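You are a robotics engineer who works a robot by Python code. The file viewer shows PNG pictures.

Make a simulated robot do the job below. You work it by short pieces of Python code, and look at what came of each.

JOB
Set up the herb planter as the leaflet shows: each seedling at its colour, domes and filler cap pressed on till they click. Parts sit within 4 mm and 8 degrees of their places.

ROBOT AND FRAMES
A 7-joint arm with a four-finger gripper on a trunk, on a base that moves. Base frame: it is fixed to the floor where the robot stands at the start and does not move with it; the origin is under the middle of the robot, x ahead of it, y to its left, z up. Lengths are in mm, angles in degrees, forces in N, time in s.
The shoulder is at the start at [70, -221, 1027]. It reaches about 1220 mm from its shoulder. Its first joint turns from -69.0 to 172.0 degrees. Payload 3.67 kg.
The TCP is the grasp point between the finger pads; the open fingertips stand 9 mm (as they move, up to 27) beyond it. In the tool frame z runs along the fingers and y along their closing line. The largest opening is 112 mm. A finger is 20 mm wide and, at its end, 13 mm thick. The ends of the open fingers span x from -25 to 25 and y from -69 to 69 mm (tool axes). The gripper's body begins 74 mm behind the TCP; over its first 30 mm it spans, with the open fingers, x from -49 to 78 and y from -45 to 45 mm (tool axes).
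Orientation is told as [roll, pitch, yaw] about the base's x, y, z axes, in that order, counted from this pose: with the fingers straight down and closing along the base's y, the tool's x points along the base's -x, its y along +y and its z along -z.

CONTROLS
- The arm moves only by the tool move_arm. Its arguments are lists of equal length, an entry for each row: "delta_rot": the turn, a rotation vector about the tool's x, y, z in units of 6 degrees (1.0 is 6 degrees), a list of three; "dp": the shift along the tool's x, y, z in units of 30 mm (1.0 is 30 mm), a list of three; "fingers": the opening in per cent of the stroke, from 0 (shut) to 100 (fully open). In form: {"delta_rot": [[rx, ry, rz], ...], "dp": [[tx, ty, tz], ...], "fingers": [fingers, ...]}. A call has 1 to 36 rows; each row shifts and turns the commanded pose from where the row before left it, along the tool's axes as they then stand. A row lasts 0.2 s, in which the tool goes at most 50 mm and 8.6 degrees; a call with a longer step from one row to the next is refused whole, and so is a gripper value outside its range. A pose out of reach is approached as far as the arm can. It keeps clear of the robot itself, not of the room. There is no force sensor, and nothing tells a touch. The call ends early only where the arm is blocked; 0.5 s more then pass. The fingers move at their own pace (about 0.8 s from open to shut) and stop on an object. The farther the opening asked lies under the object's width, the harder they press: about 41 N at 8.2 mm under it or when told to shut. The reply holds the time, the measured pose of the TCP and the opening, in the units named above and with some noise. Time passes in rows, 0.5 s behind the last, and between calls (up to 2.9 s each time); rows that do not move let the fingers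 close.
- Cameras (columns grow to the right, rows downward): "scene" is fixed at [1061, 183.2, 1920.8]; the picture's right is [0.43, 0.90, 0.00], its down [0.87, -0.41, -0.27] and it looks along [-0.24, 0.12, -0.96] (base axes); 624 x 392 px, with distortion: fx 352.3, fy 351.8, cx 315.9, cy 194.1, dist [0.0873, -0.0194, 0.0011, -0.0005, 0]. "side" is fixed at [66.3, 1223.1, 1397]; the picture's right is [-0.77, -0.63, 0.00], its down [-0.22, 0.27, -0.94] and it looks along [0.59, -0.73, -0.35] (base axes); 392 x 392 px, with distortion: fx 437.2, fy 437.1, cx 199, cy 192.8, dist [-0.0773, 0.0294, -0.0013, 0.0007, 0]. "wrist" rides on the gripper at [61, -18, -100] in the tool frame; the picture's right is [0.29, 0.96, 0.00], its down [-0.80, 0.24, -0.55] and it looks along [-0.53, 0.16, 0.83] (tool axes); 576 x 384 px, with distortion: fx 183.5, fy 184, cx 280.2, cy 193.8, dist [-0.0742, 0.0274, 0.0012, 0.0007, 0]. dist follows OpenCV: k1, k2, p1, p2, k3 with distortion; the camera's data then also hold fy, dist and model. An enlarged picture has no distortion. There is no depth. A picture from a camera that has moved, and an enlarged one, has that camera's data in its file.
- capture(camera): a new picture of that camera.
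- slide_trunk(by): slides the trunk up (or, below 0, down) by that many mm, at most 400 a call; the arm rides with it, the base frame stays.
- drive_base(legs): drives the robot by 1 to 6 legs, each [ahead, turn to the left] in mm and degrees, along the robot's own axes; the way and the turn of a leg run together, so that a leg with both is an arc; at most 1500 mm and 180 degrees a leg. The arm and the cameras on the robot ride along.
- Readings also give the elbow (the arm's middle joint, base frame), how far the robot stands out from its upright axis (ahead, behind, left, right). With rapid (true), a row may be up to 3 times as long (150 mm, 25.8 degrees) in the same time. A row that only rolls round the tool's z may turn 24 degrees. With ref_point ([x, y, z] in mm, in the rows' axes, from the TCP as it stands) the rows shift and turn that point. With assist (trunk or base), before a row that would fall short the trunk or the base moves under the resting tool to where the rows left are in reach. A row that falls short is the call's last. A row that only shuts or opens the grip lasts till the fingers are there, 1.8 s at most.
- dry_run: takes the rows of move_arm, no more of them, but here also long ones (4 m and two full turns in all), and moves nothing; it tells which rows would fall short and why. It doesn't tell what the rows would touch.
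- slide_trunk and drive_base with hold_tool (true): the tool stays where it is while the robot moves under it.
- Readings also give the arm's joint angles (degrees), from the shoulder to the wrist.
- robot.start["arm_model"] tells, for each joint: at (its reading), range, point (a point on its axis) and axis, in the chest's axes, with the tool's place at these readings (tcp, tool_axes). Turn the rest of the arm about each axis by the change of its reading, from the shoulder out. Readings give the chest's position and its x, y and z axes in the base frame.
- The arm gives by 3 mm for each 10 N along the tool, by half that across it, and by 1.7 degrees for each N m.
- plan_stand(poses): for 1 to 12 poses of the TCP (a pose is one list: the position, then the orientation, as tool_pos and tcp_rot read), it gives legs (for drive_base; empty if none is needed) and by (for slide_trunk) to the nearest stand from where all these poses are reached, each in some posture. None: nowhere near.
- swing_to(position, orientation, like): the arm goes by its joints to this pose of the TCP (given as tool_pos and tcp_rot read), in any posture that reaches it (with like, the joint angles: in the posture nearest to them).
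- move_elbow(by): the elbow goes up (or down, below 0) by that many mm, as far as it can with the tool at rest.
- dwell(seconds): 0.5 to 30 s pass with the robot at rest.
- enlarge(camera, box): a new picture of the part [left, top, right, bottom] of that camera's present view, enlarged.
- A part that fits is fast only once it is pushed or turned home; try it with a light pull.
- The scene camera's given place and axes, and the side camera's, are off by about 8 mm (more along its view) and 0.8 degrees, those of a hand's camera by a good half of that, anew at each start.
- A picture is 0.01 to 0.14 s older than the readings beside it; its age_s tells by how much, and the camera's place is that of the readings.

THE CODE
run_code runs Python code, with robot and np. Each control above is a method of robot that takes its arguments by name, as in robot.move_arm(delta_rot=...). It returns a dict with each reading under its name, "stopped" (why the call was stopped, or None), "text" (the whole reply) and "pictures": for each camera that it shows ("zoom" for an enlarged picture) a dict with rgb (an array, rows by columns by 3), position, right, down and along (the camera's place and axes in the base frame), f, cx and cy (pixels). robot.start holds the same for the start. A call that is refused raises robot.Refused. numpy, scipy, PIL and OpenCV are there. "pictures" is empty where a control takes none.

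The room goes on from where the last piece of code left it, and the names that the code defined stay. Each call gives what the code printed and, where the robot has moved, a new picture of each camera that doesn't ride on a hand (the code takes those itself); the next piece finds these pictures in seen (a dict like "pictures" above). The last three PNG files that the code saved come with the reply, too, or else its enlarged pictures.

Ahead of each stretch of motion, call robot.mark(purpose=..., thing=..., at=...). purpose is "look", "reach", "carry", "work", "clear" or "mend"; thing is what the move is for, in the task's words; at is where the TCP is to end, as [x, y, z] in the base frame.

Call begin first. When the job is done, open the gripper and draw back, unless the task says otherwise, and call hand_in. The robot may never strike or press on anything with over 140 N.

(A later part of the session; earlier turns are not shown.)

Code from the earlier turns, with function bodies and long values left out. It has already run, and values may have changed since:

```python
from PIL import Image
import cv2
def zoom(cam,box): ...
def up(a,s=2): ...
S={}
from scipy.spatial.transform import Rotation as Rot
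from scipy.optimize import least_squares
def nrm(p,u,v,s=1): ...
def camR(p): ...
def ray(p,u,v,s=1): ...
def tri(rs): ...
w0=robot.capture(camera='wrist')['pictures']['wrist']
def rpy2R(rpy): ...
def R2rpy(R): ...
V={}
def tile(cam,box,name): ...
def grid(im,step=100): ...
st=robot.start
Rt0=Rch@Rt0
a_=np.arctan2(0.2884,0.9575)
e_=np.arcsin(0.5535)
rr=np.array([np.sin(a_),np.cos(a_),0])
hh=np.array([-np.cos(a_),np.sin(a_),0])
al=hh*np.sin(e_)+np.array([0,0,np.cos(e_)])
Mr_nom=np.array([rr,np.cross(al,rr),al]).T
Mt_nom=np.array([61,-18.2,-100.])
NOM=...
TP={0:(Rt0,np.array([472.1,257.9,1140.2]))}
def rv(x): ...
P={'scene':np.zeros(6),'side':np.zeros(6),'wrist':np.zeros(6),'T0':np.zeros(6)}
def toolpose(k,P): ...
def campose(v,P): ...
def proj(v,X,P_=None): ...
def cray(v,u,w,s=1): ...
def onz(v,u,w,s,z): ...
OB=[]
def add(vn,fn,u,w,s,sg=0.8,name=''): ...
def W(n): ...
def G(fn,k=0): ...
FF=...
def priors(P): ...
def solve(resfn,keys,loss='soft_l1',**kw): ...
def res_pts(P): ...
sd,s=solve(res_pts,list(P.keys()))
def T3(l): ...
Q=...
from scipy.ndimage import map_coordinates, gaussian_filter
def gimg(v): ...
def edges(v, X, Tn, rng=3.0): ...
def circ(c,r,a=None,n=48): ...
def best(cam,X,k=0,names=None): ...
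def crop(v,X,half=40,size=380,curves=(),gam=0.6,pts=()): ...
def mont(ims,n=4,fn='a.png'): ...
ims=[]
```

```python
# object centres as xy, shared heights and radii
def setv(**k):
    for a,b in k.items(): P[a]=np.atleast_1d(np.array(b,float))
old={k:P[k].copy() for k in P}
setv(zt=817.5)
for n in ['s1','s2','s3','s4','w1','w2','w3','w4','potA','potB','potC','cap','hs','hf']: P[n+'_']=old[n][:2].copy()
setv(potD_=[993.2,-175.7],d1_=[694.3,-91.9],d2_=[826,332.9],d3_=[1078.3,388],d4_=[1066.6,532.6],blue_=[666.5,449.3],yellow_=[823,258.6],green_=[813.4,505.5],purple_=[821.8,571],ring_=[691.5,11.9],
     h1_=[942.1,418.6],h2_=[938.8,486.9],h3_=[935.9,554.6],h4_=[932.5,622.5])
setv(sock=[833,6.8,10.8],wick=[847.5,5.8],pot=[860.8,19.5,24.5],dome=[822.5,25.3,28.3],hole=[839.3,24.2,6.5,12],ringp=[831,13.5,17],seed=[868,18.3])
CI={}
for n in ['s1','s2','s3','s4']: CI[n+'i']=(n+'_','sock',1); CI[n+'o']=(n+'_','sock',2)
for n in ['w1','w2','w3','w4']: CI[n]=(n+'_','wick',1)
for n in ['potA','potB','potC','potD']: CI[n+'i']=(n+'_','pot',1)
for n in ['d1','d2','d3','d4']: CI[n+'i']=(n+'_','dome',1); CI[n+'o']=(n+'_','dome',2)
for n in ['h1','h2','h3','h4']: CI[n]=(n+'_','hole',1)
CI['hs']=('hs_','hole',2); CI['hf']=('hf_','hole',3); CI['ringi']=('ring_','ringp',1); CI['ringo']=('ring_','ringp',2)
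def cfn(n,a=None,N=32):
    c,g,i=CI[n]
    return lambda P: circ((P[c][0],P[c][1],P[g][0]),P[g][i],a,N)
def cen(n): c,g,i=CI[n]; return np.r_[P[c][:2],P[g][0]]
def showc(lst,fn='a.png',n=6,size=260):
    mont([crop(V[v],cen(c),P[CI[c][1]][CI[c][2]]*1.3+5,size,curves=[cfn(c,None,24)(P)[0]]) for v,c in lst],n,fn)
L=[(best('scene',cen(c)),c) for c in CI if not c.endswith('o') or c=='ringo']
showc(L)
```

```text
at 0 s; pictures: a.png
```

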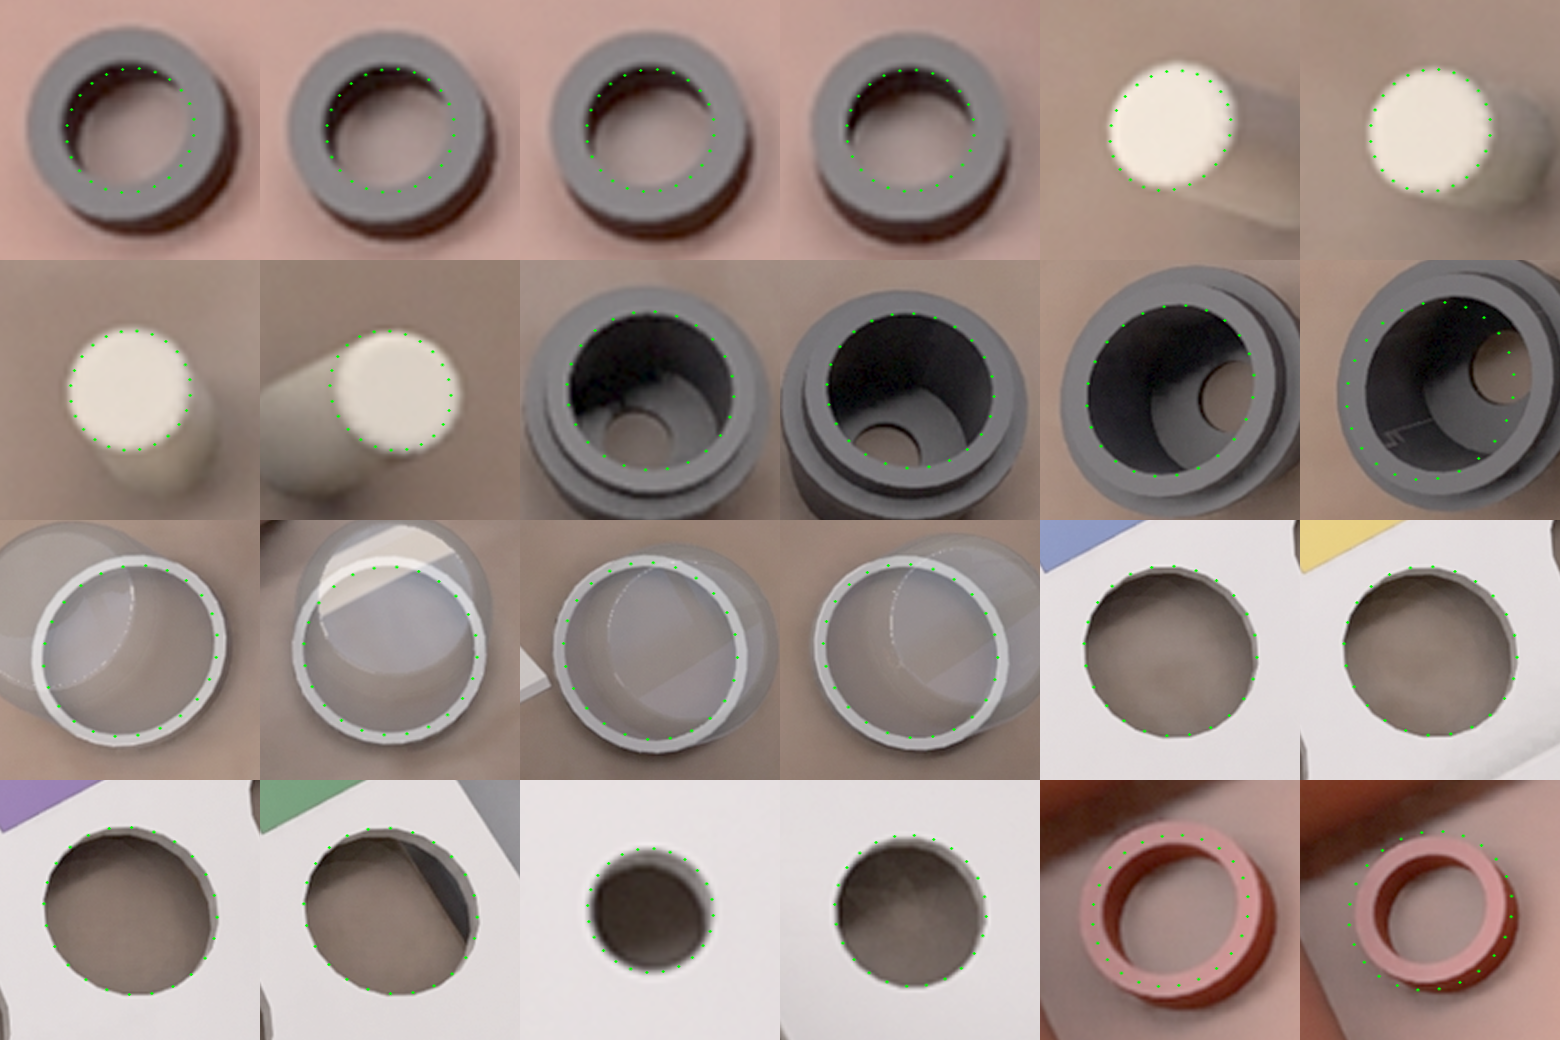

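```python
P['ringp']=np.array([833,12,16.]); P['ring_']=onz(V['Sa'],632,193,2,833)[:2]; P['potD_']=np.array([993.5,-171.5]); P['w4_']+= [0,0.6]
ES=[] # edge specs: (view, fn, weight, name)
def spec(vn,c,a=None,N=32,wt=1.0,rng=2.5): ES.append(dict(v=vn,fn=cfn(c,a,N),wt=wt,name=c,rng=rng))
def camaz(vn,c):
    R,t=campose(V[vn],P); d=t-cen(c); return np.degrees(np.arctan2(d[1],d[0]))
def auto(vn,c,mode,wt=1.0):
    az=camaz(vn,c)
    if mode=='all': spec(vn,c,wt=wt)
    elif mode=='far': spec(vn,c,(az+80,az+280),20,wt)
    elif mode=='near': spec(vn,c,(az-100,az+100),20,wt)
    else: spec(vn,c,(az+mode[0],az+mode[1]),20,wt)
for c in CI:
    vn=best('scene',cen(c))
    if c[0]=='h': auto(vn,c,'near')
    elif c[0]=='s' and c[-1]=='i': auto(vn,c,'far')
    else: auto(vn,c,'all')
for c in ['w1','w2','w3','w4','potAi','potBi','potCi','d2i','d2o','d3i','d3o','d4i','d4o','h1','h2','h3','h4','hs','hf']:
    auto(best('side',cen(c)),c,'far' if c[:2]=='d2' else 'all')
for c in ['s1i','s2i','s3i']: auto(best('side',cen(c)),c,(110,330))
for c in ['s2i','s2o','s3i','s3o','s4i','s4o','w3']: auto('w0a',c,'all')
for c in ['potAi','h1','h2','h3','hs','hf','d3i','d3o','w4']: auto('w0b',c,'all')
auto('w0c','w1','all',.5)
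def findedges(specs,rng=None):
    for e in specs:
        X,Tn=e['fn'](P); p,n,g=edges(V[e['v']],X,Tn,rng or e['rng']); e['p']=p;e['n']=n; e['w']=np.clip((g-0.015)/0.05,0,1)*e['wt']
def eres(e,P): return ((proj(V[e['v']],e['fn'](P)[0],P)-e['p'])*e['n']).sum(1)*e['w']/0.6
OBG=[o for o in OB if o[5]=='g' or o[5][:3] in('tk_','dk_')]
def priors2(P):
    r=[P['scene'][:3]/7,P['scene'][3:]/.6,P['side'][:3]/7,P['side'][3:]/.6,P['wrist'][:3]/3,P['wrist'][3:]/.4]
    for k in TP:
        if 'T%d'%k in P: r+= [P['T%d'%k][:3]/.6,P['T%d'%k][3:]/.07]
    r.append([(P['g'][3]-9)/.4,(P['g'][2]-56.3)/.4,(P['g'][0]+P['g'][1]-30)/.5])
    r.append([(P[a][2]-P['hole'][0])/.3 for a in ('dk_nr','dk_nl','dk_fl','dk_fr')]+[(P['tk_nr'][2]-P[b][2])/.3 for b in('tk_nl','tk_fl','tk_fr')]+[(P['ringp'][0]-P['sock'][0])/3])
    return np.concatenate(r)
def res2(P): return np.concatenate([(proj(V[a],fn(P),P)-(u,w))/sg for a,fn,u,w,sg,n in OBG]+[priors2(P)]+[eres(e,P)*.6 for e in ES])
KEYS=['scene','side','wrist','T0','g','tk_nr','tk_nl','tk_fr','tk_fl','dk_nr','dk_nl','dk_fl','dk_fr','sock','wick','pot','dome','hole','ringp']+sorted(set(c[0] for c in CI.values()))
import time; t0=time.time()
for it in range(2):
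    findedges(ES,3 if it==0 else 2); sd,s=solve(res2,KEYS,max_nfev=8)
print(time.time()-t0)
for k in KEYS: print(k,P[k],sd[k])
print([(e['v'],e['name'],round(float(np.sqrt(np.mean((eres(e,P)*.6)**2))),2)) for e in ES if np.sqrt(np.mean((eres(e,P)*.6)**2))>.5])
```

```text
33.700613260269165
scene [-2.36  5.03 -0.5  -0.36 -0.26 -0.03] [3.25 1.6  3.86 0.09 0.06 0.11]
side [-2.8  -5.21  0.46  0.48  0.44  0.65] [2.87 4.77 1.48 0.02 0.11 0.04]
wrist [ 6.73  0.93  3.09 -0.39  0.81  0.16] [0.38 0.27 0.7  0.07 0.09 0.08]
T0 [ 0.04  0.    0.    0.02 -0.02 -0.01] [0.6  0.6  0.6  0.06 0.07 0.07]
g [  5.24  24.86  56.65   8.96 -36.35  26.19  69.26 -40.09  26.28  27.91 -77.1 ] [0.18 0.23 0.32 0.4  0.53 0.25 0.41 0.55 0.3  0.29 0.66]
tk_nr [657.54 -20.15 886.59] [1.43 1.74 1.54]
tk_nl [642.64 321.2  886.51] [1.17 0.88 1.56]
tk_fr [787.43 -15.07 886.63] [1.94 1.86 1.56]
tk_fl [772.39 327.36 886.64] [1.7  1.03 1.55]
dk_nr [887.9  326.58 840.88] [2.22 1.25 1.71]
dk_nl [871.21 656.66 840.81] [2.31 2.27 1.71]
dk_fl [991.3  662.16 840.86] [2.82 2.37 1.71]
dk_fr [1006.64  332.87  840.93] [2.8  1.46 1.71]
sock [834.72   6.64  10.53] [1.71 0.06 0.07]
wick [849.11   5.84] [1.65 0.05]
pot [    861.93      19.3  -345484.73] [1.59 0.1  0.  ]
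dome [824.84  24.89  28.17] [1.76 0.13 0.14]
hole [840.87  24.16   6.26  11.73] [1.69 0.13 0.1  0.11]
ringp [834.72  11.67  15.58] [3.45 0.11 0.13]
d1_ [695.51 -91.27] [1.47 1.89]
d2_ [826.6  332.75] [1.85 1.02]
d3_ [1079.47  387.62] [3.03 1.51]
d4_ [1067.58  532.42] [3.02 1.9 ]
h1_ [943.25 418.53] [2.4  1.37]
h2_ [939.99 486.53] [2.41 1.58]
h3_ [936.81 554.46] [2.42 1.82]
h4_ [933.64 622.41] [2.44 2.09]
hf_ [974.14 357.91] [2.53 1.28]
hs_ [918.09 355.34] [2.27 1.19]
potA_ [779.07 420.89] [1.66 1.18]
potB_ [718.9  536.54] [1.47 1.56]
potC_ [ 838.28 -164.05] [2.08 2.29]
potD_ [ 994.2  -170.71] [2.76 2.45]
ring_ [693.18  12.96] [1.7  1.52]
s1_ [719.15  76.57] [1.42 1.21]
s2_ [716.12 144.52] [1.38 0.99]
s3_ [713.04 212.49] [1.35 0.84]
s4_ [709.92 280.42] [1.33 0.8 ]
w1_ [ 705.53 -183.21] [1.6  2.31]
w2_ [895.33   2.62] [2.22 1.65]
w3_ [854.8 156.1] [1.98 1.12]
w4_ [1061.64  596.79] [3.01 2.12]
[('sd15', 'w1', 0.69), ('sd12', 'w2', 0.58), ('sd1', 'w4', 0.56), ('w0b', 'd3o', 0.62)]
at 0 s; pictures: none, as the robot has not moved
```

```python
P['pot'][2]=24.3
am=st['arm_model']; AX=np.array(am['axis']);AX/=np.linalg.norm(AX,axis=1)[:,None]; PT=np.array(am['point']); Q0=np.array(am['at']); RG=np.array(am['range'])
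def fk(q):
    R=np.eye(3);t=np.zeros(3); axs=[];pts=[]
    for i in range(7):
        a=R@AX[i]; p=R@PT[i]+t; axs.append(a);pts.append(p)
        Ri=cv2.Rodrigues(a*np.radians(q[i]-Q0[i]))[0]; R=Ri@R; t=Ri@(t-p)+p
    return R@np.array(am['tool_axes']).T,R@np.array(am['tcp'])+t,np.array(axs),np.array(pts)
def ik(q,Rd,pd,it=40,qref=None):
    q=np.array(q,float)
    for i in range(it):
        R,p,axs,pts=fk(q); e=np.r_[(pd-p)/300,cv2.Rodrigues(Rd@R.T)[0].ravel()]
        J=np.vstack([np.cross(axs,p-pts).T/300,axs.T])
        Ji=J.T@np.linalg.inv(J@J.T+1e-4*np.eye(6)); dq=Ji@e
        u=(q-RG.mean(1))/(RG[:,1]-RG[:,0])*2
        dq+=(np.eye(7)-Ji@J)@(-0.15*u**3 if qref is None else 0.2*np.radians(qref-q))
        q=np.clip(q+np.degrees(np.clip(dq,-.3,.3)),RG[:,0],RG[:,1])
    R,p,axs,pts=fk(q); return q,np.linalg.norm(pd-p)+np.linalg.norm(cv2.Rodrigues(Rd@R.T)[0])*300,pts
def Rz(a): return rv([0,0,a])
TG={'w1':(720,-183,860,3),'w2':(895,18,860,90),'w4':(1077,597,860,3),'s1':(734,77,866,3),'s4':(725,280,866,3),'ring':(708,13,900,3),'deck':(990,495,872,3),'deck2':(765,150,910,3),'potD':(994,-171,880,3),'potB':(719,537,880,3),'blue':(667,449,880,3),'d3':(1079,388,880,3),'d3up':(1000,420,1000,3),'d1':(695,-91,880,3),'p4':(710,280,1020,3),'p1':(719,77,1020,90),'p1m':(719,77,950,-90)}
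def evals(bx,by,h,tz):
    Rb=Rz(h); tb=np.array([bx,by,1026.4+tz]); out=[]
    for n,(x,y,z,yaw) in TG.items():
        q,e,pts=ik(Q0,Rb.T@rpy2R([0,0,yaw]),Rb.T@(np.array([x,y,z])-tb),60)
        print(n,np.round(q),round(e,1),'elbow',np.round(Rb@pts[3]+tb))
for c in[(225,450,15,0),(225,400,0,150),(150,350,30,150)]:
    print(c); evals(*c)
```

```text
(225, 450, 15, 0)
w1 [  83.  121.  100.  118.   95.   92. -170.] 0.0 elbow [ 245. -255. 1061.]
w2 [ 108.   93.   79.  115.   92.   97. -172.] 314.6 elbow [ 497. -246. 1023.]
w4 [ 106.   27.   71.   81.  106.   81. -117.] 0.0 elbow [ 851.  177. 1148.]
s1 [ 102.  103.   89.  138.   96.   99. -133.] 0.0 elbow [ 403. -264. 1009.]
s4 [ 121.   76.   67.  144.  100.   88. -102.] 0.0 elbow [ 616. -189. 1096.]
ring [  96.  111.  100.  136.  100.  102. -142.] 0.0 elbow [ 330. -267. 1018.]
deck [ 113.   40.   66.  102.  106.   79. -111.] 0.0 elbow [ 808.   57. 1178.]
deck2 [ 115.   92.   81.  136.  101.  101. -122.] 0.0 elbow [ 506. -243. 1031.]
potD [ 115.   90.   73.   87.   90.   98. -171.] 0.0 elbow [ 522. -238. 1033.]
potB [120.  37.  69. 132. 106.  73. -79.] 0.0 elbow [ 796.   80. 1232.]
blue [123.  47.  68. 144. 106.  74. -78.] 1.2 elbow [ 755.   -9. 1222.]
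d3 [ 112.   46.   66.   92.  105.   82. -126.] 0.0 elbow [ 790.    8. 1159.]
d3up [ 121.   46.   69.  100.  111.   89. -118.] 0.0 elbow [ 764.    0. 1215.]
d1 [  86.  121.  103.  130.   97.   95. -159.] 0.0 elbow [ 245. -256. 1052.]
p4 [ 131.   74.   80.  139.  119.  100. -101.] 0.0 elbow [ 614. -181. 1140.]
p1 [ 133.   97.   82.  133.  113.  115. -172.] 228.2 elbow [ 466. -253. 1002.]
p1m [108. 102.  97. 137. 106. 109. -37.] 0.0 elbow [ 418. -262. 1010.]
(225, 400, 0, 150)
w1 [ 101.   97.   68.  120.   84.   81. -159.] 0.0 elbow [ 272. -342. 1158.]
w2 [ 106.   64.   58.  111.   91.   72. -172.] 279.9 elbow [ 544. -276. 1230.]
w4 [  91.    1.   75.   63.   98.   77. -122.] 0.0 elbow [ 815.  205. 1181.]
s1 [ 115.   71.   49.  134.   84.   72. -122.] 0.0 elbow [ 482. -304. 1239.]
s4 [114.  41.  51. 135.  87.  61. -94.] 0.0 elbow [ 682. -138. 1322.]
ring [ 112.   84.   59.  135.   85.   82. -132.] 0.0 elbow [ 383. -335. 1192.]
deck [  98.   15.   69.   88.   99.   72. -113.] 0.0 elbow [ 802.   76. 1237.]
deck2 [ 117.   60.   53.  132.   91.   71. -115.] 0.0 elbow [ 559. -258. 1284.]
potD [ 104.   65.   61.   85.   97.   75. -165.] 0.0 elbow [ 540. -279. 1221.]
potB [105.  12.  67. 121.  93.  66. -78.] 0.0 elbow [ 796.  105. 1299.]
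blue [109.  19.  62. 133.  89.  62. -74.] 0.0 elbow [ 773.   37. 1327.]
d3 [  97.   21.   70.   80.  100.   74. -127.] 0.0 elbow [ 790.   24. 1226.]
d3up [ 107.   23.   72.   92.  105.   78. -118.] 0.0 elbow [ 769.    7. 1308.]
d1 [ 103.   95.   68.  130.   83.   83. -147.] 0.0 elbow [ 289. -342. 1161.]
p4 [121.  47.  66. 137. 104.  75. -99.] 0.0 elbow [ 627. -180. 1357.]
p1 [ 106.   77.   82.  136.   98.   93. -172.] 200.3 elbow [ 446. -319. 1215.]
p1m [120.  75.  56. 137.  92.  81. -30.] 0.0 elbow [ 449. -315. 1242.]
(150, 350, 30, 150)
w1 [  70.  128.   86.  121.   90.   66. -160.] 0.0 elbow [ 300. -319. 1273.]
w2 [  85.  100.   83.  114.   86.   79. -172.] 281.9 elbow [ 532. -284. 1177.]
w4 [  95.   33.   68.   70.  101.   74. -119.] 0.0 elbow [ 842.  196. 1206.]
s1 [  87.  108.   80.  137.   81.   80. -124.] 0.0 elbow [ 461. -309. 1178.]
s4 [113.  80.  52. 139.  81.  77. -94.] 0.0 elbow [ 679. -185. 1204.]
ring [  79.  118.   89.  138.   86.   79. -133.] 0.0 elbow [ 378. -323. 1219.]
deck [ 104.   47.   60.   94.   99.   70. -110.] 0.0 elbow [ 823.   72. 1250.]
deck2 [ 101.   99.   74.  135.   85.   87. -116.] 0.0 elbow [ 545. -277. 1158.]
potD [ 100.  101.   74.   88.   88.   84. -165.] 0.0 elbow [ 529. -284. 1156.]
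potB [112.  41.  55. 125.  92.  64. -75.] 0.0 elbow [ 819.  115. 1310.]
blue [116.  49.  50. 137.  87.  64. -70.] 0.0 elbow [ 800.   37. 1312.]
d3 [ 103.   53.   62.   85.  100.   73. -125.] 0.0 elbow [ 807.   14. 1236.]
d3up [ 114.   55.   62.   97.  103.   80. -115.] 0.0 elbow [ 788.   -6. 1294.]
d1 [  69.  127.   89.  132.   88.   69. -148.] 0.0 elbow [ 308. -318. 1276.]
p4 [120.  82.  69. 141.  99.  92. -94.] 0.0 elbow [ 663. -198. 1218.]
p1 [ 108.  110.   86.  139.   96.  103. -172.] 199.3 elbow [ 454. -309. 1130.]
p1m [ 90. 111.  89. 140.  89.  89. -31.] 0.0 elbow [ 439. -315. 1176.]
at 0 s; pictures: none, as the robot has not moved
```

```python
def brief(r):
    print({k:r[k] for k in ['stopped','t','tool_pos','tcp_rot','width','joint angles','elbow','robot x, y, heading','chest position'] if k in r})
robot.mark(purpose='reach',thing='wicks',at=[530,760,1140])
r=robot.drive_base(legs=[[0,70.2],[414,0],[0,-55.2]]); brief(r)
r=robot.slide_trunk(by=130,hold_tool=True); brief(r); last=r
print(r['text']); print(r['pictures'].keys())
w=robot.capture(camera='wrist')['pictures']['wrist']; Image.fromarray(up(w['rgb'],2)).save('a.png'); print(w['position'])
```

```text
{'stopped': None, 't': 8.2, 'tool_pos': [508.0, 777.9, 1139.6], 'tcp_rot': [0.0, 0.1, 16.7], 'width': 112.2, 'joint angles': [124.2, 4.1, 95.6, 98.4, 124.9, 92.1, -83.2], 'elbow': [670.1, 324.7, 1323.4], 'robot x, y, heading': [129.3, 394.4, 16.6], 'chest position': [127.4, 395.5, 1026.2]}
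{'stopped': None, 't': 10.8, 'tool_pos': [507.6, 777.6, 1139.5], 'tcp_rot': [0.0, 0.1, 16.8], 'width': 112.2, 'joint angles': [118.0, 3.8, 89.0, 106.6, 117.2, 83.2, -79.1], 'elbow': [698.8, 338.0, 1400.1], 'robot x, y, heading': [129.3, 394.4, 16.7], 'chest position': [128.3, 395.4, 1157.1]}
t: 10.8
tool_pos: [507.6, 777.6, 1139.5]
tcp_rot: [0.0, 0.1, 16.8]
width: 112.2
joint angles: [118.0, 3.8, 89.0, 106.6, 117.2, 83.2, -79.1]
elbow: [698.8, 338.0, 1400.1]
trunk travel left (down, up): [-605.0, 235.0]
robot x, y, heading: [129.3, 394.4, 16.7]
stands out: [618.0, 280.0, 335.0, 302.0]
chest position: [128.3, 395.4, 1157.1]
chest axes: [[0.9578, 0.2875, 0.0], [-0.2875, 0.9578, 0.0], [0.0, 0.0, 1.0]]
dict_keys([])
[ 451.5  742.5 1239.3]
at 11 s; pictures: scene, side, a.png
```

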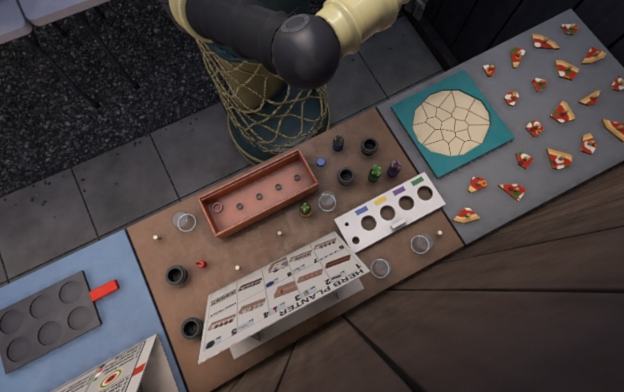

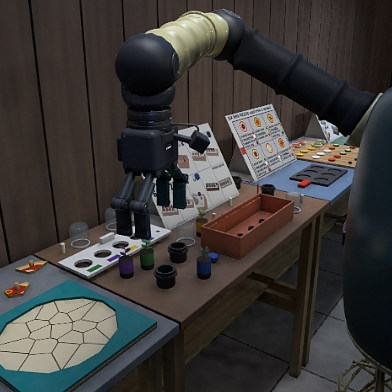

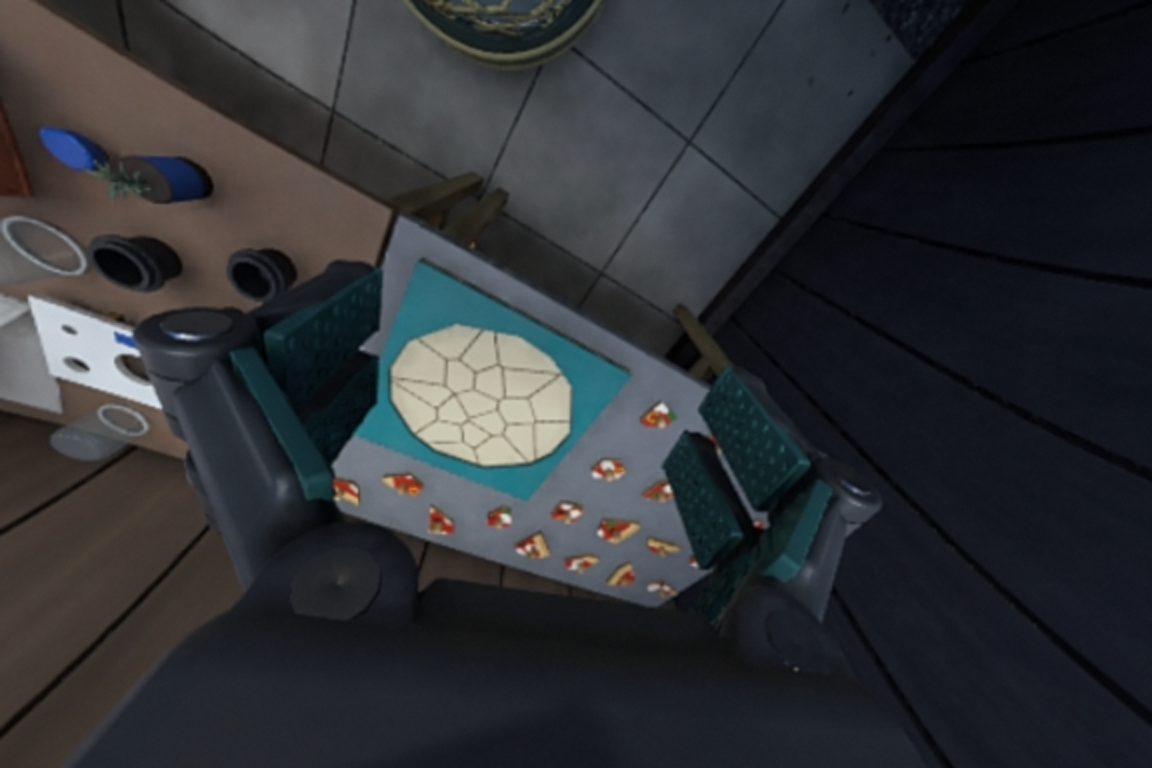

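```python
def sources(r,w=None):
    Rc=np.array(r['chest axes']).T; U,_,Vt=np.linalg.svd(Rc); Rc=U@Vt
    Rf,pf,_,_=fk(np.array(r['joint angles'])); out={'read':(rpy2R(r['tcp_rot']),np.array(r['tool_pos'])),'fk':(Rc@Rf,Rc@pf+np.array(r['chest position']))}
    if w is not None:
        Rw=camR(w)@Mr_nom.T; out['cam']=(Rw,np.array(w['position'])-Rw@Mt_nom)
    return out
def pr(s):
    for k,(R,p) in s.items(): print(k,p,R2rpy(R))
pr(sources(st,w0)); pr(sources(last,w))
def tile(cam,box,name,k=None):
    z=dict(zoom(cam,box)); z['cam']=cam; z['k']=KK if k is None else k; V[name]=z; return z
KK=1
s_=sources(last,w); TP[1]=(s_['cam'][0],(s_['read'][1]*2+s_['fk'][1]+s_['cam'][1])/4); P['T1']=np.zeros(6)
def gam(a,g=.6): return (255*(a/255.)**g).astype(np.uint8)
z=tile('side',[105,150,200,245],'sdG1'); Image.fromarray(up(gam(z['rgb']),3)).save('a.png')
z=tile('side',[105,30,235,180],'sdG1b'); Image.fromarray(up(gam(z['rgb']),2.5)).save('b.png')
z=tile('wrist',[0,90,150,230],'w1a'); Image.fromarray(up(gam(z['rgb']),2)).save('c.png')
```

```text
read [ 472.9  256.8 1140.4] [0.  0.1 0. ]
fk [ 472.32  257.48 1139.85] [-0.04 -0.03 -0.1 ]
cam [ 471.54  259.37 1139.9 ] [-0.06 -0.02 -0.02]
read [ 507.6  777.6 1139.5] [-0.   0.1 16.8]
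fk [ 506.26  776.8  1139.46] [-0.03  0.02 16.71]
cam [ 504.68  777.61 1139.34] [ 0.06 -0.02 16.75]
at 11 s; pictures: a.png, b.png, c.png
```

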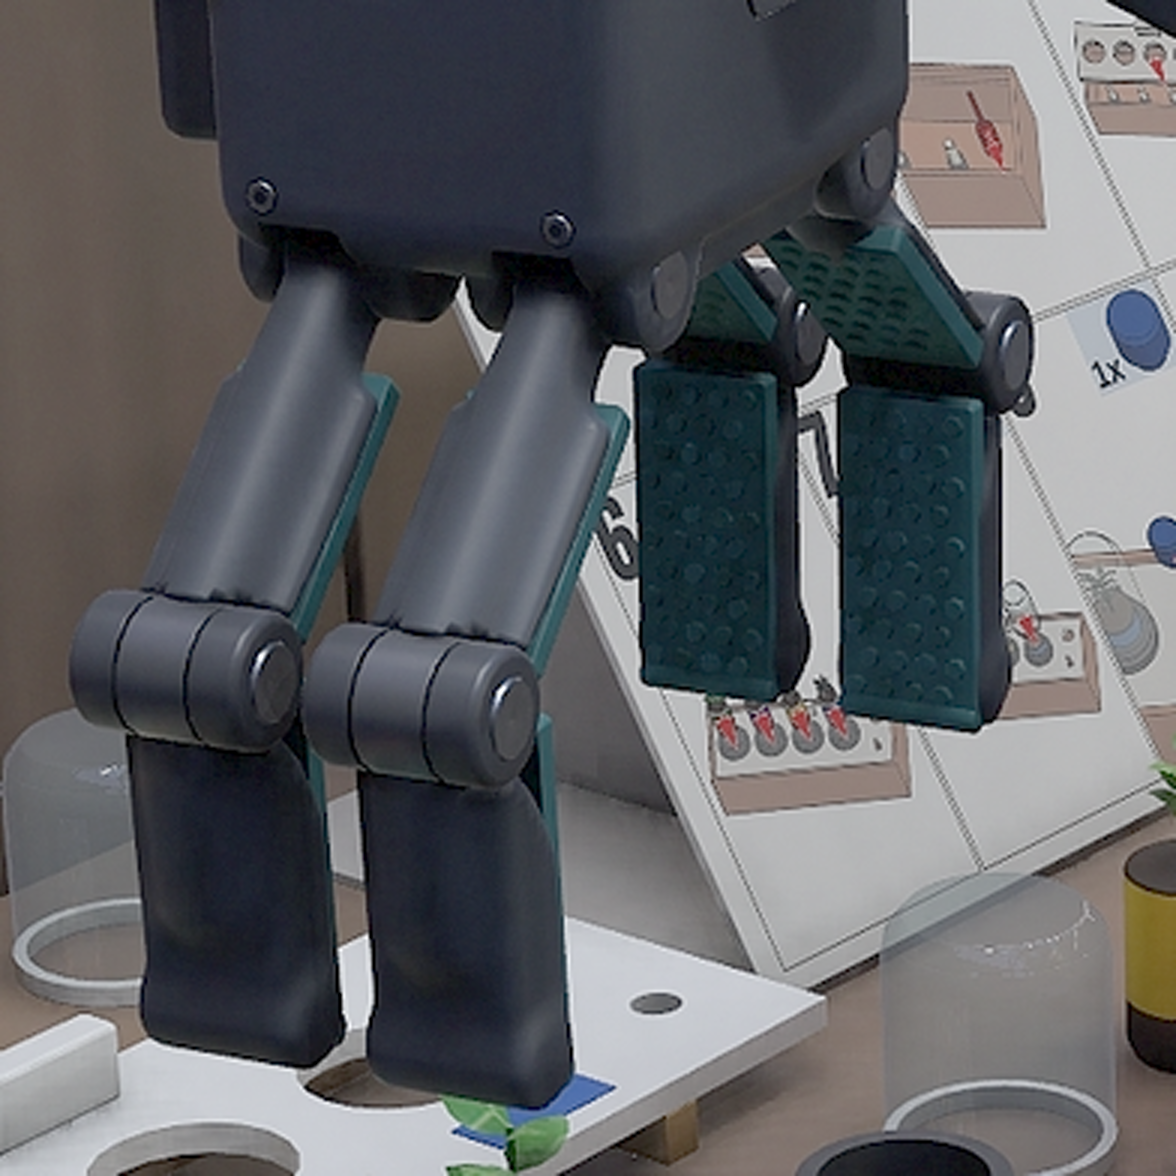

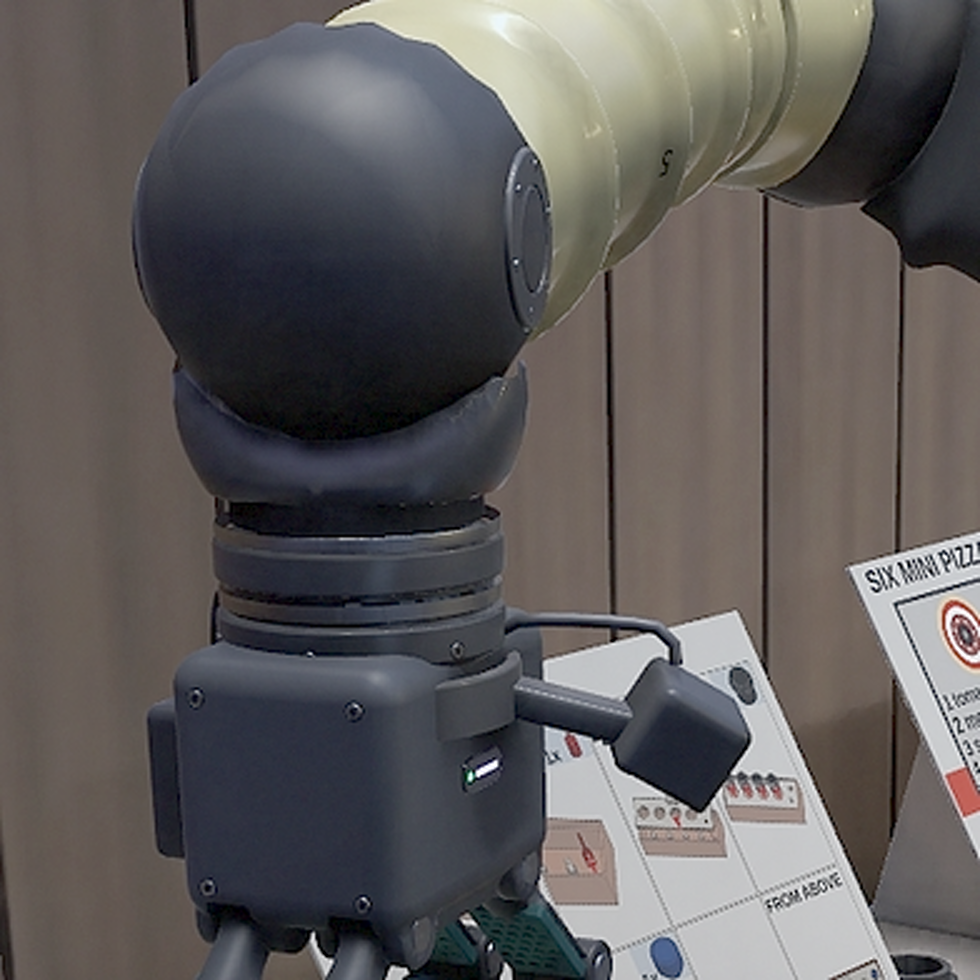

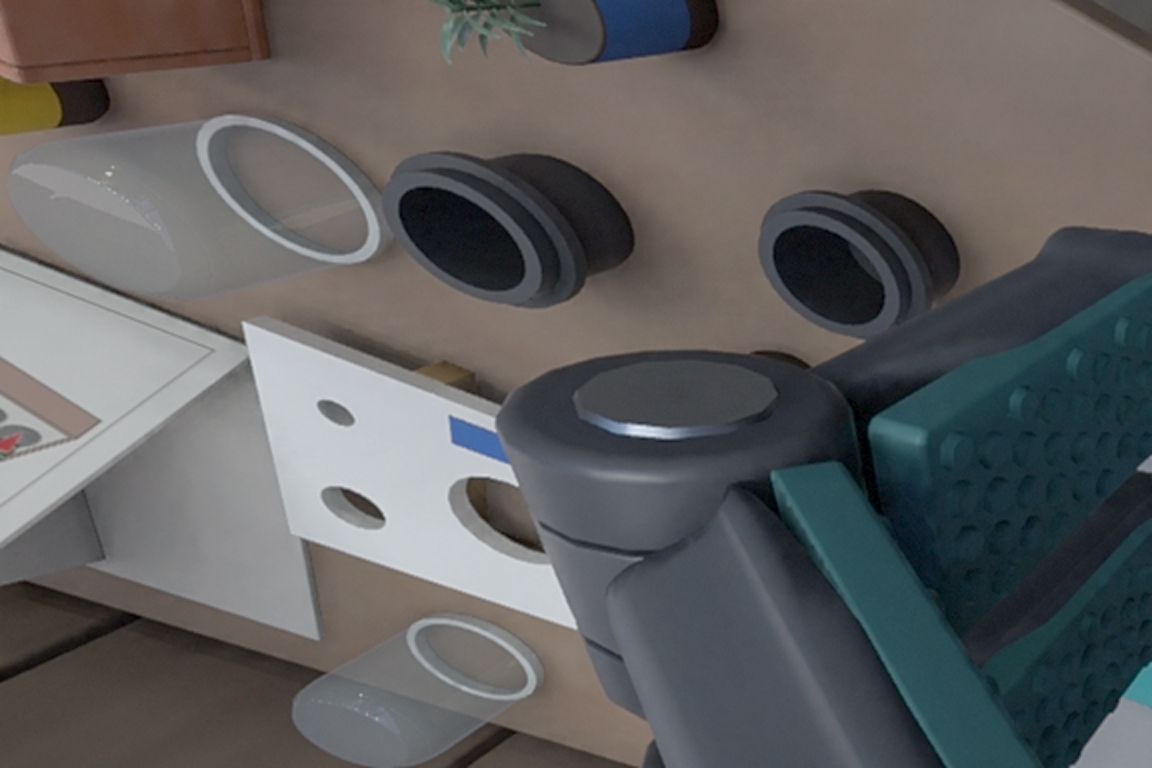

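```python
def rv(x): return cv2.Rodrigues(np.radians(np.asarray(x,float)))[0]
class Rec(dict):
    def __init__(s,d): super().__init__(d); s.used=set()
    def __getitem__(s,k): s.used.add(k); return super().__getitem__(k)
    def get(s,k,d=None): s.used.add(k); return super().get(k,d)
def gn(blocks,keys,it=4):
    idx=dict(zip(keys,np.cumsum([0]+[len(P[k]) for k in keys]))); N=sum(len(P[k]) for k in keys)
    for _ in range(it):
        H=np.eye(N)*1e-6; g=np.zeros(N)
        for f,rob in blocks:
            Rr=Rec(P); r=np.atleast_1d(np.asarray(f(Rr),float)); ks=[k for k in Rr.used if k in idx]
            if not ks: continue
            cols=[];J=[]
            for k in ks:
                o=P[k]
                for i in range(len(o)):
                    n=o.copy(); n[i]+=1e-3; P[k]=n; J.append((np.asarray(f(P))-r)/1e-3); cols.append(idx[k]+i)
                P[k]=o
            J=np.array(J).reshape(len(cols),-1).T; wt=1/(1+(r/rob)**2) if rob else np.ones(len(r))
            H[np.ix_(cols,cols)]+=J.T@(J*wt[:,None]); g[cols]+=J.T@(wt*r)
        dx=-np.linalg.solve(H,g)
        for k in keys: P[k]=P[k]+dx[idx[k]:idx[k]+len(P[k])]
    C=np.sqrt(np.diag(np.linalg.inv(H))); return {k:C[idx[k]:idx[k]+len(P[k])] for k in keys}
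def ptblock(o): a,fn,u,w,sg,n=o; return (lambda P:(proj(V[a],fn(P),P)-(u,w))/sg,2.5)
def eblock(e): return (lambda P:eres(e,P)*.6,1.0)
TS={}
def allblocks():
    B=[ptblock(o) for o in OBG]+[eblock(e) for e in ES if 'p' in e]
    B.append((lambda P:np.r_[P['scene'][:3]/7,P['scene'][3:]/.6,P['side'][:3]/7,P['side'][3:]/.6,P['wrist'][:3]/4,P['wrist'][3:]/.5],0))
    for k in TP: B.append((lambda P,k=k:np.r_[P['T%d'%k][:3]/[.7,.7,.4],P['T%d'%k][3:]/.06],0))
    B.append((lambda P:np.r_[(P['g'][3]-9)/.4,(P['g'][2]-56.3)/.4,(P['g'][0]+P['g'][1]-30)/.5],0))
    B.append((lambda P:np.array([(P[a][2]-P['hole'][0])/.3 for a in ('dk_nr','dk_nl','dk_fl','dk_fr')]+[(P['tk_nr'][2]-P[b][2])/.3 for b in('tk_nl','tk_fl','tk_fr')]+[(P['ringp'][0]-P['sock'][0])/3]),0))
    return B
def fullba(it=3,show=True):
    keys=[k for k in KEYS if k[0]!='T']+['T%d'%k for k in TP]
    sd=gn(allblocks(),keys,it)
    if show:
        for k in ['scene','side','wrist','g','sock','wick','hole','s1_','s4_','w4_']+['T%d'%k for k in TP][-4:]: print(k,P[k],sd[k])
    return sd
n0=len(OB)
for a,u,w_,s,fn in [('sdG1',515,718,3,lambda g:(g[5],g[6],g[7])),('sdG1',274,683,3,lambda g:(g[5]-g[0]-g[1],g[6],g[7])),('sdG1',1015,353,3,lambda g:(g[5],-g[6],g[7])),('sdG1',807,335,3,lambda g:(g[5]-g[0]-g[1],-g[6],g[7])),
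 ('sdG1',671,285,3,lambda g:(g[8],g[9],g[10])),('sdG1',877,163,3,lambda g:(g[8],-g[9],g[10])),
 ('sdG1',976,733,3,lambda g:(g[1],-g[2],g[3])),('sdG1',838,716,3,lambda g:(g[0],-g[2],g[3])),('sdG1',773,703,3,lambda g:(-g[0],-g[2],g[3])),('sdG1',641,683,3,lambda g:(-g[1],-g[2],g[3])),
 ('sdG1',968,405,3,lambda g:(g[1],-g[2],g[4])),('sdG1',840,392,3,lambda g:(g[0],-g[2],g[4])),('sdG1',762,380,3,lambda g:(-g[0],-g[2],g[4])),('sdG1',637,369,3,lambda g:(-g[1],-g[2],g[4]))]:
    add(a,G(fn,1),u,w_,s,1.0,'g')
for n,u,w_ in [('dk_nr',243,321),('dk_fr',291,534)]: add('w1a',W(n),u,w_,2,1.0,n)
for n,u,w_ in [('potAi',461,238),('potBi',829,273),('hs',336,412),('hf',353,507),('d3i',472,657),('d2i',289,188)]: add('w1a',lambda P,n=n:np.r_[P[CI[n][0]],P[CI[n][1]][0]],u,w_,2,1.5,n)
OBG+=OB[n0:]
t0=time.time(); fullba(3,False)
OBG=[o for o in OBG if o[5]=='g' or o[5][:3] in('tk_','dk_')]
n0=len(ES)
for c in ['potAi','potBi','hs','hf','d3i','d3o','d2o']: auto('w1a',c,'all')
findedges(ES[n0:],2.5); fullba(3); print(time.time()-t0)
for o in OBG:
    e=proj(V[o[0]],o[1](P))-o[2:4]
    if np.abs(e).max()>1.5: print(o[0],o[5],np.round(o[2:4]),e)
```

```text
scene [-2.67  5.29 -0.56 -0.38 -0.26 -0.04] [1.98 1.29 1.59 0.08 0.06 0.07]
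side [-2.87 -5.38  0.42  0.48  0.43  0.64] [1.37 1.46 0.78 0.02 0.07 0.03]
wrist [ 6.68  1.09  2.99 -0.36  0.77  0.17] [0.21 0.17 0.49 0.05 0.06 0.05]
g [  5.25  24.82  56.7    8.97 -36.46  26.12  69.19 -40.13  26.19  27.86 -77.29] [0.12 0.13 0.18 0.4  0.44 0.17 0.22 0.46 0.22 0.23 0.49]
sock [834.71   6.63  10.51] [0.78 0.05 0.05]
wick [849.07   5.84] [0.77 0.04]
hole [840.84  24.16   6.22  11.69] [0.77 0.06 0.08 0.09]
s1_ [719.2   76.65] [0.87 0.99]
s4_ [709.93 280.49] [0.74 0.72]
w4_ [1061.5   596.93] [1.18 0.91]
T0 [ 0.1   0.03 -0.09  0.05 -0.02  0.04] [0.59 0.67 0.3  0.04 0.04 0.04]
T1 [-0.04 -0.03  0.1  -0.02  0.01 -0.04] [0.58 0.67 0.3  0.04 0.04 0.04]
3.9098734855651855
Dc tk_fr [190.  99.] [1.6  0.08]
w0L g [358.  35.] [-1.63 -1.38]
w0L g [356. 128.] [-1.81 -5.13]
w0L g [352. 236.] [-1.38 -3.1 ]
w0R g [194. 100.] [ 2.33 -2.25]
w0R g [172. 132.] [ 1.62 -1.25]
w0R g [136. 189.] [ 1.97 -1.41]
w0L g [203. 134.] [5.5  4.35]
w0R g [367. 185.] [-2.52 -0.86]
w0R g [288. 264.] [-1.45  2.23]
w0R g [256. 304.] [-3.66 -0.68]
w0R g [198. 358.] [-2.38  3.73]
w0R g [456. 214.] [2.09 0.22]
sdG g [336. 155.] [0.21 1.61]
sdG g [310. 279.] [-1.6  -0.08]
sdG1 g [269. 111.] [ 0.89 -1.59]
sdG1 g [279. 238.] [ 1.52 -1.04]
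sdG1 g [280. 130.] [-2.34 -0.25]
sdG1 g [212. 123.] [-2.79 -0.88]
at 11 s; pictures: none, as the robot has not moved
```

```python
def hx(v,u,w,s,xs=(1130,1150,1170,1200)):
    o,d=cray(V[v],u,w,s); return [np.round((o+d*(x-o[0])/d[0])[1:]) for x in xs]
for a in [('Da',118,440,3),('Da',541,280,3),('Da',878,130,3),('Sc',1240,538,2),('Sc',900,610,2),('w0b',605,740,2),('w0b',830,700,2),('w1a',130,620,2),('w1a',520,735,2)]: print(a,hx(*a))
print(onz(V['Sc'],1030,505,2,819),onz(V['Sc'],560,772,2,819))
print(T3([('sdG1b',750,738,2.5),('sdG1b',750,738,2.5)]) if 0 else '')
R,t=toolpose(1,P)
for X in [(61,-18,-100),(78,-18,-100),(90,-33,-105),(-49,0,-90)]: print(X,proj(V['sdG1b'],t+R@np.array(X))*2.5)
```

```text
('Da', 118, 440, 3) [array([574., 831.]), array([562., 820.]), array([550., 810.]), array([532., 794.])]
('Da', 541, 280, 3) [array([410., 827.]), array([395., 817.]), array([379., 806.]), array([357., 790.])]
('Da', 878, 130, 3) [array([254., 832.]), array([236., 822.]), array([218., 811.]), array([191., 795.])]
('Sc', 1240, 538, 2) [array([ 500., 1301.]), array([ 587., 1128.]), array([674., 955.]), array([804., 695.])]
('Sc', 900, 610, 2) [array([510., 979.]), array([600., 717.]), array([690., 454.]), array([825.,  60.])]
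('w0b', 605, 740, 2) [array([552., 871.]), array([561., 861.]), array([569., 851.]), array([582., 836.])]
('w0b', 830, 700, 2) [array([720., 825.]), array([734., 813.]), array([747., 802.]), array([767., 785.])]
('w1a', 130, 620, 2) [array([251., 832.]), array([237., 820.]), array([222., 808.]), array([201., 791.])]
('w1a', 520, 735, 2) [array([410., 825.]), array([400., 813.]), array([390., 801.]), array([376., 783.])]
[1124.69  653.37  819.  ] [1138.38  369.76  819.  ]

(61, -18, -100) [650.12 798.38]
(78, -18, -100) [720.81 804.99]
(90, -33, -105) [794.63 772.25]
(-49, 0, -90) [186.4  817.41]
at 11 s; pictures: none, as the robot has not moved
```

```python
from scipy.spatial.transform import Slerp
CMD=[rpy2R([0,0,16.73]),toolpose(1,P)[1].copy()]; FING=[100.]; LOG=[]
def plan(wps,vmax=44,acc=14,rad=45,vend=None,rmax=7.5):
    # wps: list of (pos, R or yaw or None, fingers or None); corners are blended
    ps=[CMD[1]];Rs=[CMD[0]];fs=[FING[0]]
    for p,R,f in wps:
        ps.append(np.array(p,float)); Rs.append(Rs[-1] if R is None else (rpy2R([0,0,R]) if np.isscalar(R) else R)); fs.append(fs[-1] if f is None else f)
    n=len(ps); X=np.c_[np.array(ps),np.arange(n)]; Ls=np.maximum(np.linalg.norm(np.diff(X[:,:3],axis=0),axis=1),1e-6)
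    rads=[rad]*n if np.isscalar(rad) else [0]+list(rad)+[0]
    pts=[X[0]]
    for i in range(1,n):
        if i<n-1:
            ra=min(rads[i],Ls[i-1]*(.9 if i==1 else .5)); rb=min(rads[i],Ls[i]*(.9 if i==n-2 else .5))
            a=X[i]+(X[i-1]-X[i])*ra/Ls[i-1]; b=X[i]+(X[i+1]-X[i])*rb/Ls[i]
            pts+=list(np.linspace(pts[-1],a,60)[1:]); t=np.linspace(0,1,40)[1:,None]; pts+=list((1-t)**2*a+2*t*(1-t)*X[i]+t*t*b)
        else: pts+=list(np.linspace(pts[-1],X[i],60)[1:])
    pts=np.array(pts); sl=Slerp(np.arange(n),Rot.from_matrix(np.array(Rs))); pts[:,3]=np.clip(pts[:,3],0,n-1); RR=sl(pts[:,3])
    dl=np.linalg.norm(np.diff(pts[:,:3],axis=0),axis=1); da=np.degrees((RR[:-1].inv()*RR[1:]).magnitude())
    ds=np.maximum(np.maximum(dl,da*vmax/rmax),1e-9); s=np.r_[0,np.cumsum(ds)]
    v=np.full(len(s),float(vmax)); tg=np.diff(pts[:,:3],axis=0)/np.maximum(dl,1e-9)[:,None]
    kap=np.linalg.norm(np.diff(tg,axis=0),axis=1)/np.maximum((dl[1:]+dl[:-1])/2,1e-3)*((dl[1:]>1e-4)&(dl[:-1]>1e-4))
    v[1:-1]=np.minimum(v[1:-1],np.maximum(np.sqrt(acc*1.3/np.maximum(kap,1e-9)),6))
    v=np.minimum(v,np.sqrt(2*acc*s+4)); v=np.minimum(v,np.sqrt(2*acc*.6*(s[-1]-s)+4))
    if vend: v=np.where(s[-1]-s<vend[0],np.minimum(v,vend[1]),v)
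    for i in range(1,len(v)): v[i]=min(v[i],np.sqrt(v[i-1]**2+2*acc*ds[i-1]))
    for i in range(len(v)-2,-1,-1): v[i]=min(v[i],np.sqrt(v[i+1]**2+2*acc*ds[i]))
    tt=np.r_[0,np.cumsum(ds/((v[1:]+v[:-1])/2))]; N=max(1,int(np.ceil(tt[-1]))); ti=np.linspace(0,tt[-1],N+1)[1:]
    Y=np.array([np.interp(ti,tt,pts[:,j]) for j in range(4)]).T; Y[:,3]=np.clip(Y[:,3],0,n-1)
    return [(Y[i,:3],sl(Y[i,3]).as_matrix(),float(np.interp(Y[i,3],np.arange(n),fs))) for i in range(N)]
def torows(seq):
    R,p=CMD; dr=[];dp=[];ff=[]
    for q,Rq,f in seq:
        dp.append((R.T@(q-p)/30).tolist()); dr.append((np.degrees(Rot.from_matrix(R.T@Rq).as_rotvec())/6).tolist()); ff.append(float(np.clip(f,0,100))); R,p=Rq,q
    return dict(delta_rot=dr,dp=dp,fingers=ff)
def run(seq,quiet=False):
    global last
    for i in range(0,len(seq),36):
        part=seq[i:i+36]; r=robot.move_arm(**torows(part)); last=r
        CMD[0],CMD[1]=part[-1][1].copy(),part[-1][0].copy(); FING[0]=part[-1][2]
        s=sources(r,r['pictures'].get('wrist')); LOG.append((CMD[0].copy(),CMD[1].copy(),s,r['width'],r['t']))
        if not quiet or r['stopped']:
            print('rows',len(part),'t',r['t'],'stopped',r['stopped'],'cmd',CMD[1],R2rpy(CMD[0]),'w',r['width'],'q',r['joint angles'],'elbow',r['elbow'])
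            print('   '+'  '.join('%s %s %s'%(k,p-CMD[1],np.degrees(Rot.from_matrix(R@CMD[0].T).as_rotvec())) for k,(R,p) in s.items()))
        if r['stopped']: print(r['text']); raise RuntimeError('stopped')
    return r
def dry(seq): 
    if len(seq)>36: seq=seq[1::2]+[seq[-1]]
    t=robot.dry_run(**torows(seq))['text']; return t
def go(wps,pre=[],post=[],**k):
    seq=plan(wps,**k); t=dry(seq)
    if 'every row is in reach' not in t: print(t); raise RuntimeError('reach')
    return run(pre+seq+post)
def grip(f,n=1): return [(CMD[1].copy(),CMD[0].copy(),f)]*n
def tipz(w): return -77.3+np.sqrt(55.6**2-(w/2+12.8-27.9)**2)+49.1
YAW=2.6; ZT=819.0
def off(xy,yaw,tx,ty=0): return np.array(xy[:2])-(rpy2R([0,0,yaw])@[tx,ty,0])[:2]
xy=off(P['w4_'],YAW,15); tgt=np.r_[xy,849+27.5+45]
robot.mark(purpose='reach',thing='wick',at=np.r_[xy,862].tolist())
seq=plan([(np.r_[xy+[-15,5],1010],YAW,27),(tgt,None,None)],rad=80); print(len(seq),dry(seq))
r=run(seq); print(r['pictures'].keys())
```

```text
20 every row is in reach
rows 20 t 15.2 stopped None cmd [1076.49  597.61  921.5 ] [0.  0.  2.6] w 30.5 q [96.9, 18.1, 73.4, 58.9, 103.3, 81.1, -127.0] elbow [776.3, 223.8, 1208.1]
   read [-0.19 -0.41 -1.  ] [ 0.2   0.01 -0.1 ]  fk [-0.58 -0.37 -0.95] [ 0.14  0.03 -0.09]
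dict_keys([])
at 15 s; pictures: scene, side
```

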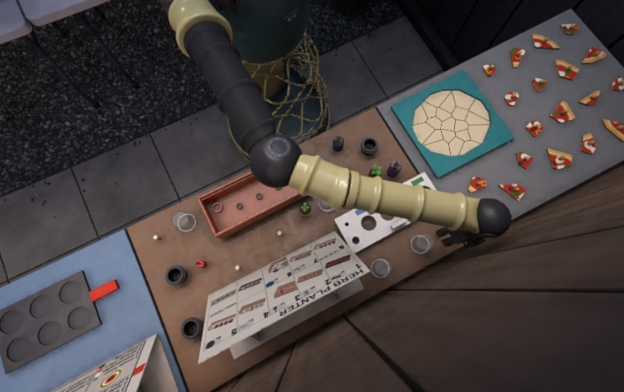

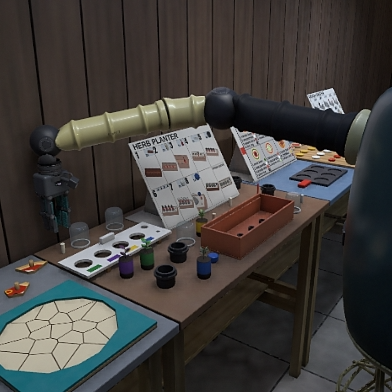

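```python
def newview():
    global KK
    KK=max(TP)+1
    w=dict(robot.capture(camera='wrist')['pictures']['wrist']); w['cam']='wrist'; w['k']=KK; V['wf%d'%KK]=w
    s=sources(last,w)
    p=(s['read'][1]*2+s['fk'][1]*2+s['cam'][1])/5; R=Rot.from_matrix(np.array([s[k][0] for k in s])).mean().as_matrix()
    TP[KK]=(R,p); P['T%d'%KK]=np.zeros(6)
    print('view',KK,'est-cmd',p-CMD[1],np.degrees(Rot.from_matrix(R@CMD[0].T).as_rotvec()),'cam',s['cam'][1]-CMD[1])
    return w
def fullv(cam): return V['wf%d'%KK] if cam=='wrist' else V[cam+'0']
def tileat(cam,X,name,wpx=None):
    v=fullv(cam); H,Wd=v['rgb'].shape[:2]; p=proj(v,X); wpx=wpx or Wd/6; hp=wpx*H/Wd
    x0=np.clip(p[0]-wpx/2,0,Wd-wpx-1); y0=np.clip(p[1]-hp/2,0,H-hp-1)
    return tile(cam,[round(x0),round(y0),round(x0+wpx),round(y0+hp)],name)
def draw(v,curves=(),s=2,g=.6):
    im=up(gam(v['rgb'],g),s)
    for i,cu in enumerate(curves):
        for a in (proj(v,cu)+.5)*s-.5:
            if np.abs(a).max()<5000: cv2.circle(im,(int(a[0]*16),int(a[1]*16)),18,[(0,255,0),(0,255,255),(255,255,0),(255,0,255)][i%4],-1,cv2.LINE_AA,4)
    return im
def save(im,fn='a.png'): Image.fromarray(im).save(fn)
def tool2w(X,k=None): R,t=toolpose(KK if k is None else k,P); return np.asarray(X,float)@R.T+t
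def w2tool(X,k=None): R,t=toolpose(KK if k is None else k,P); return (np.asarray(X,float)-t)@R
def pads(wd,k=None):
    z=tipz(wd); L=[]
    for y in(-wd/2,wd/2):
        for x0,x1 in((5,25),(-25,-5)):
            L+=[np.linspace((x0,y,z),(x1,y,z),6),np.linspace((x1,y,z),(x1,y,z-45),10),np.linspace((x0,y,z),(x0,y,z-45),10)]
    return tool2w(np.vstack(L),k)
w=newview()
save(draw(w,[np.vstack([cfn(c)(P)[0] for c in CI])],2),'a.png')
z=tileat('wrist',cen('w4'),'w2a'); save(draw(z,[cfn('w4')(P)[0],pads(30.5),circ((*P['w4_'],ZT),6)[0]],2),'b.png')
```

```text
view 2 est-cmd [-0.54 -0.26 -0.86] [ 0.15 -0.   -0.09] cam [-1.16  0.26 -0.41]
at 15 s; pictures: a.png, b.png
```

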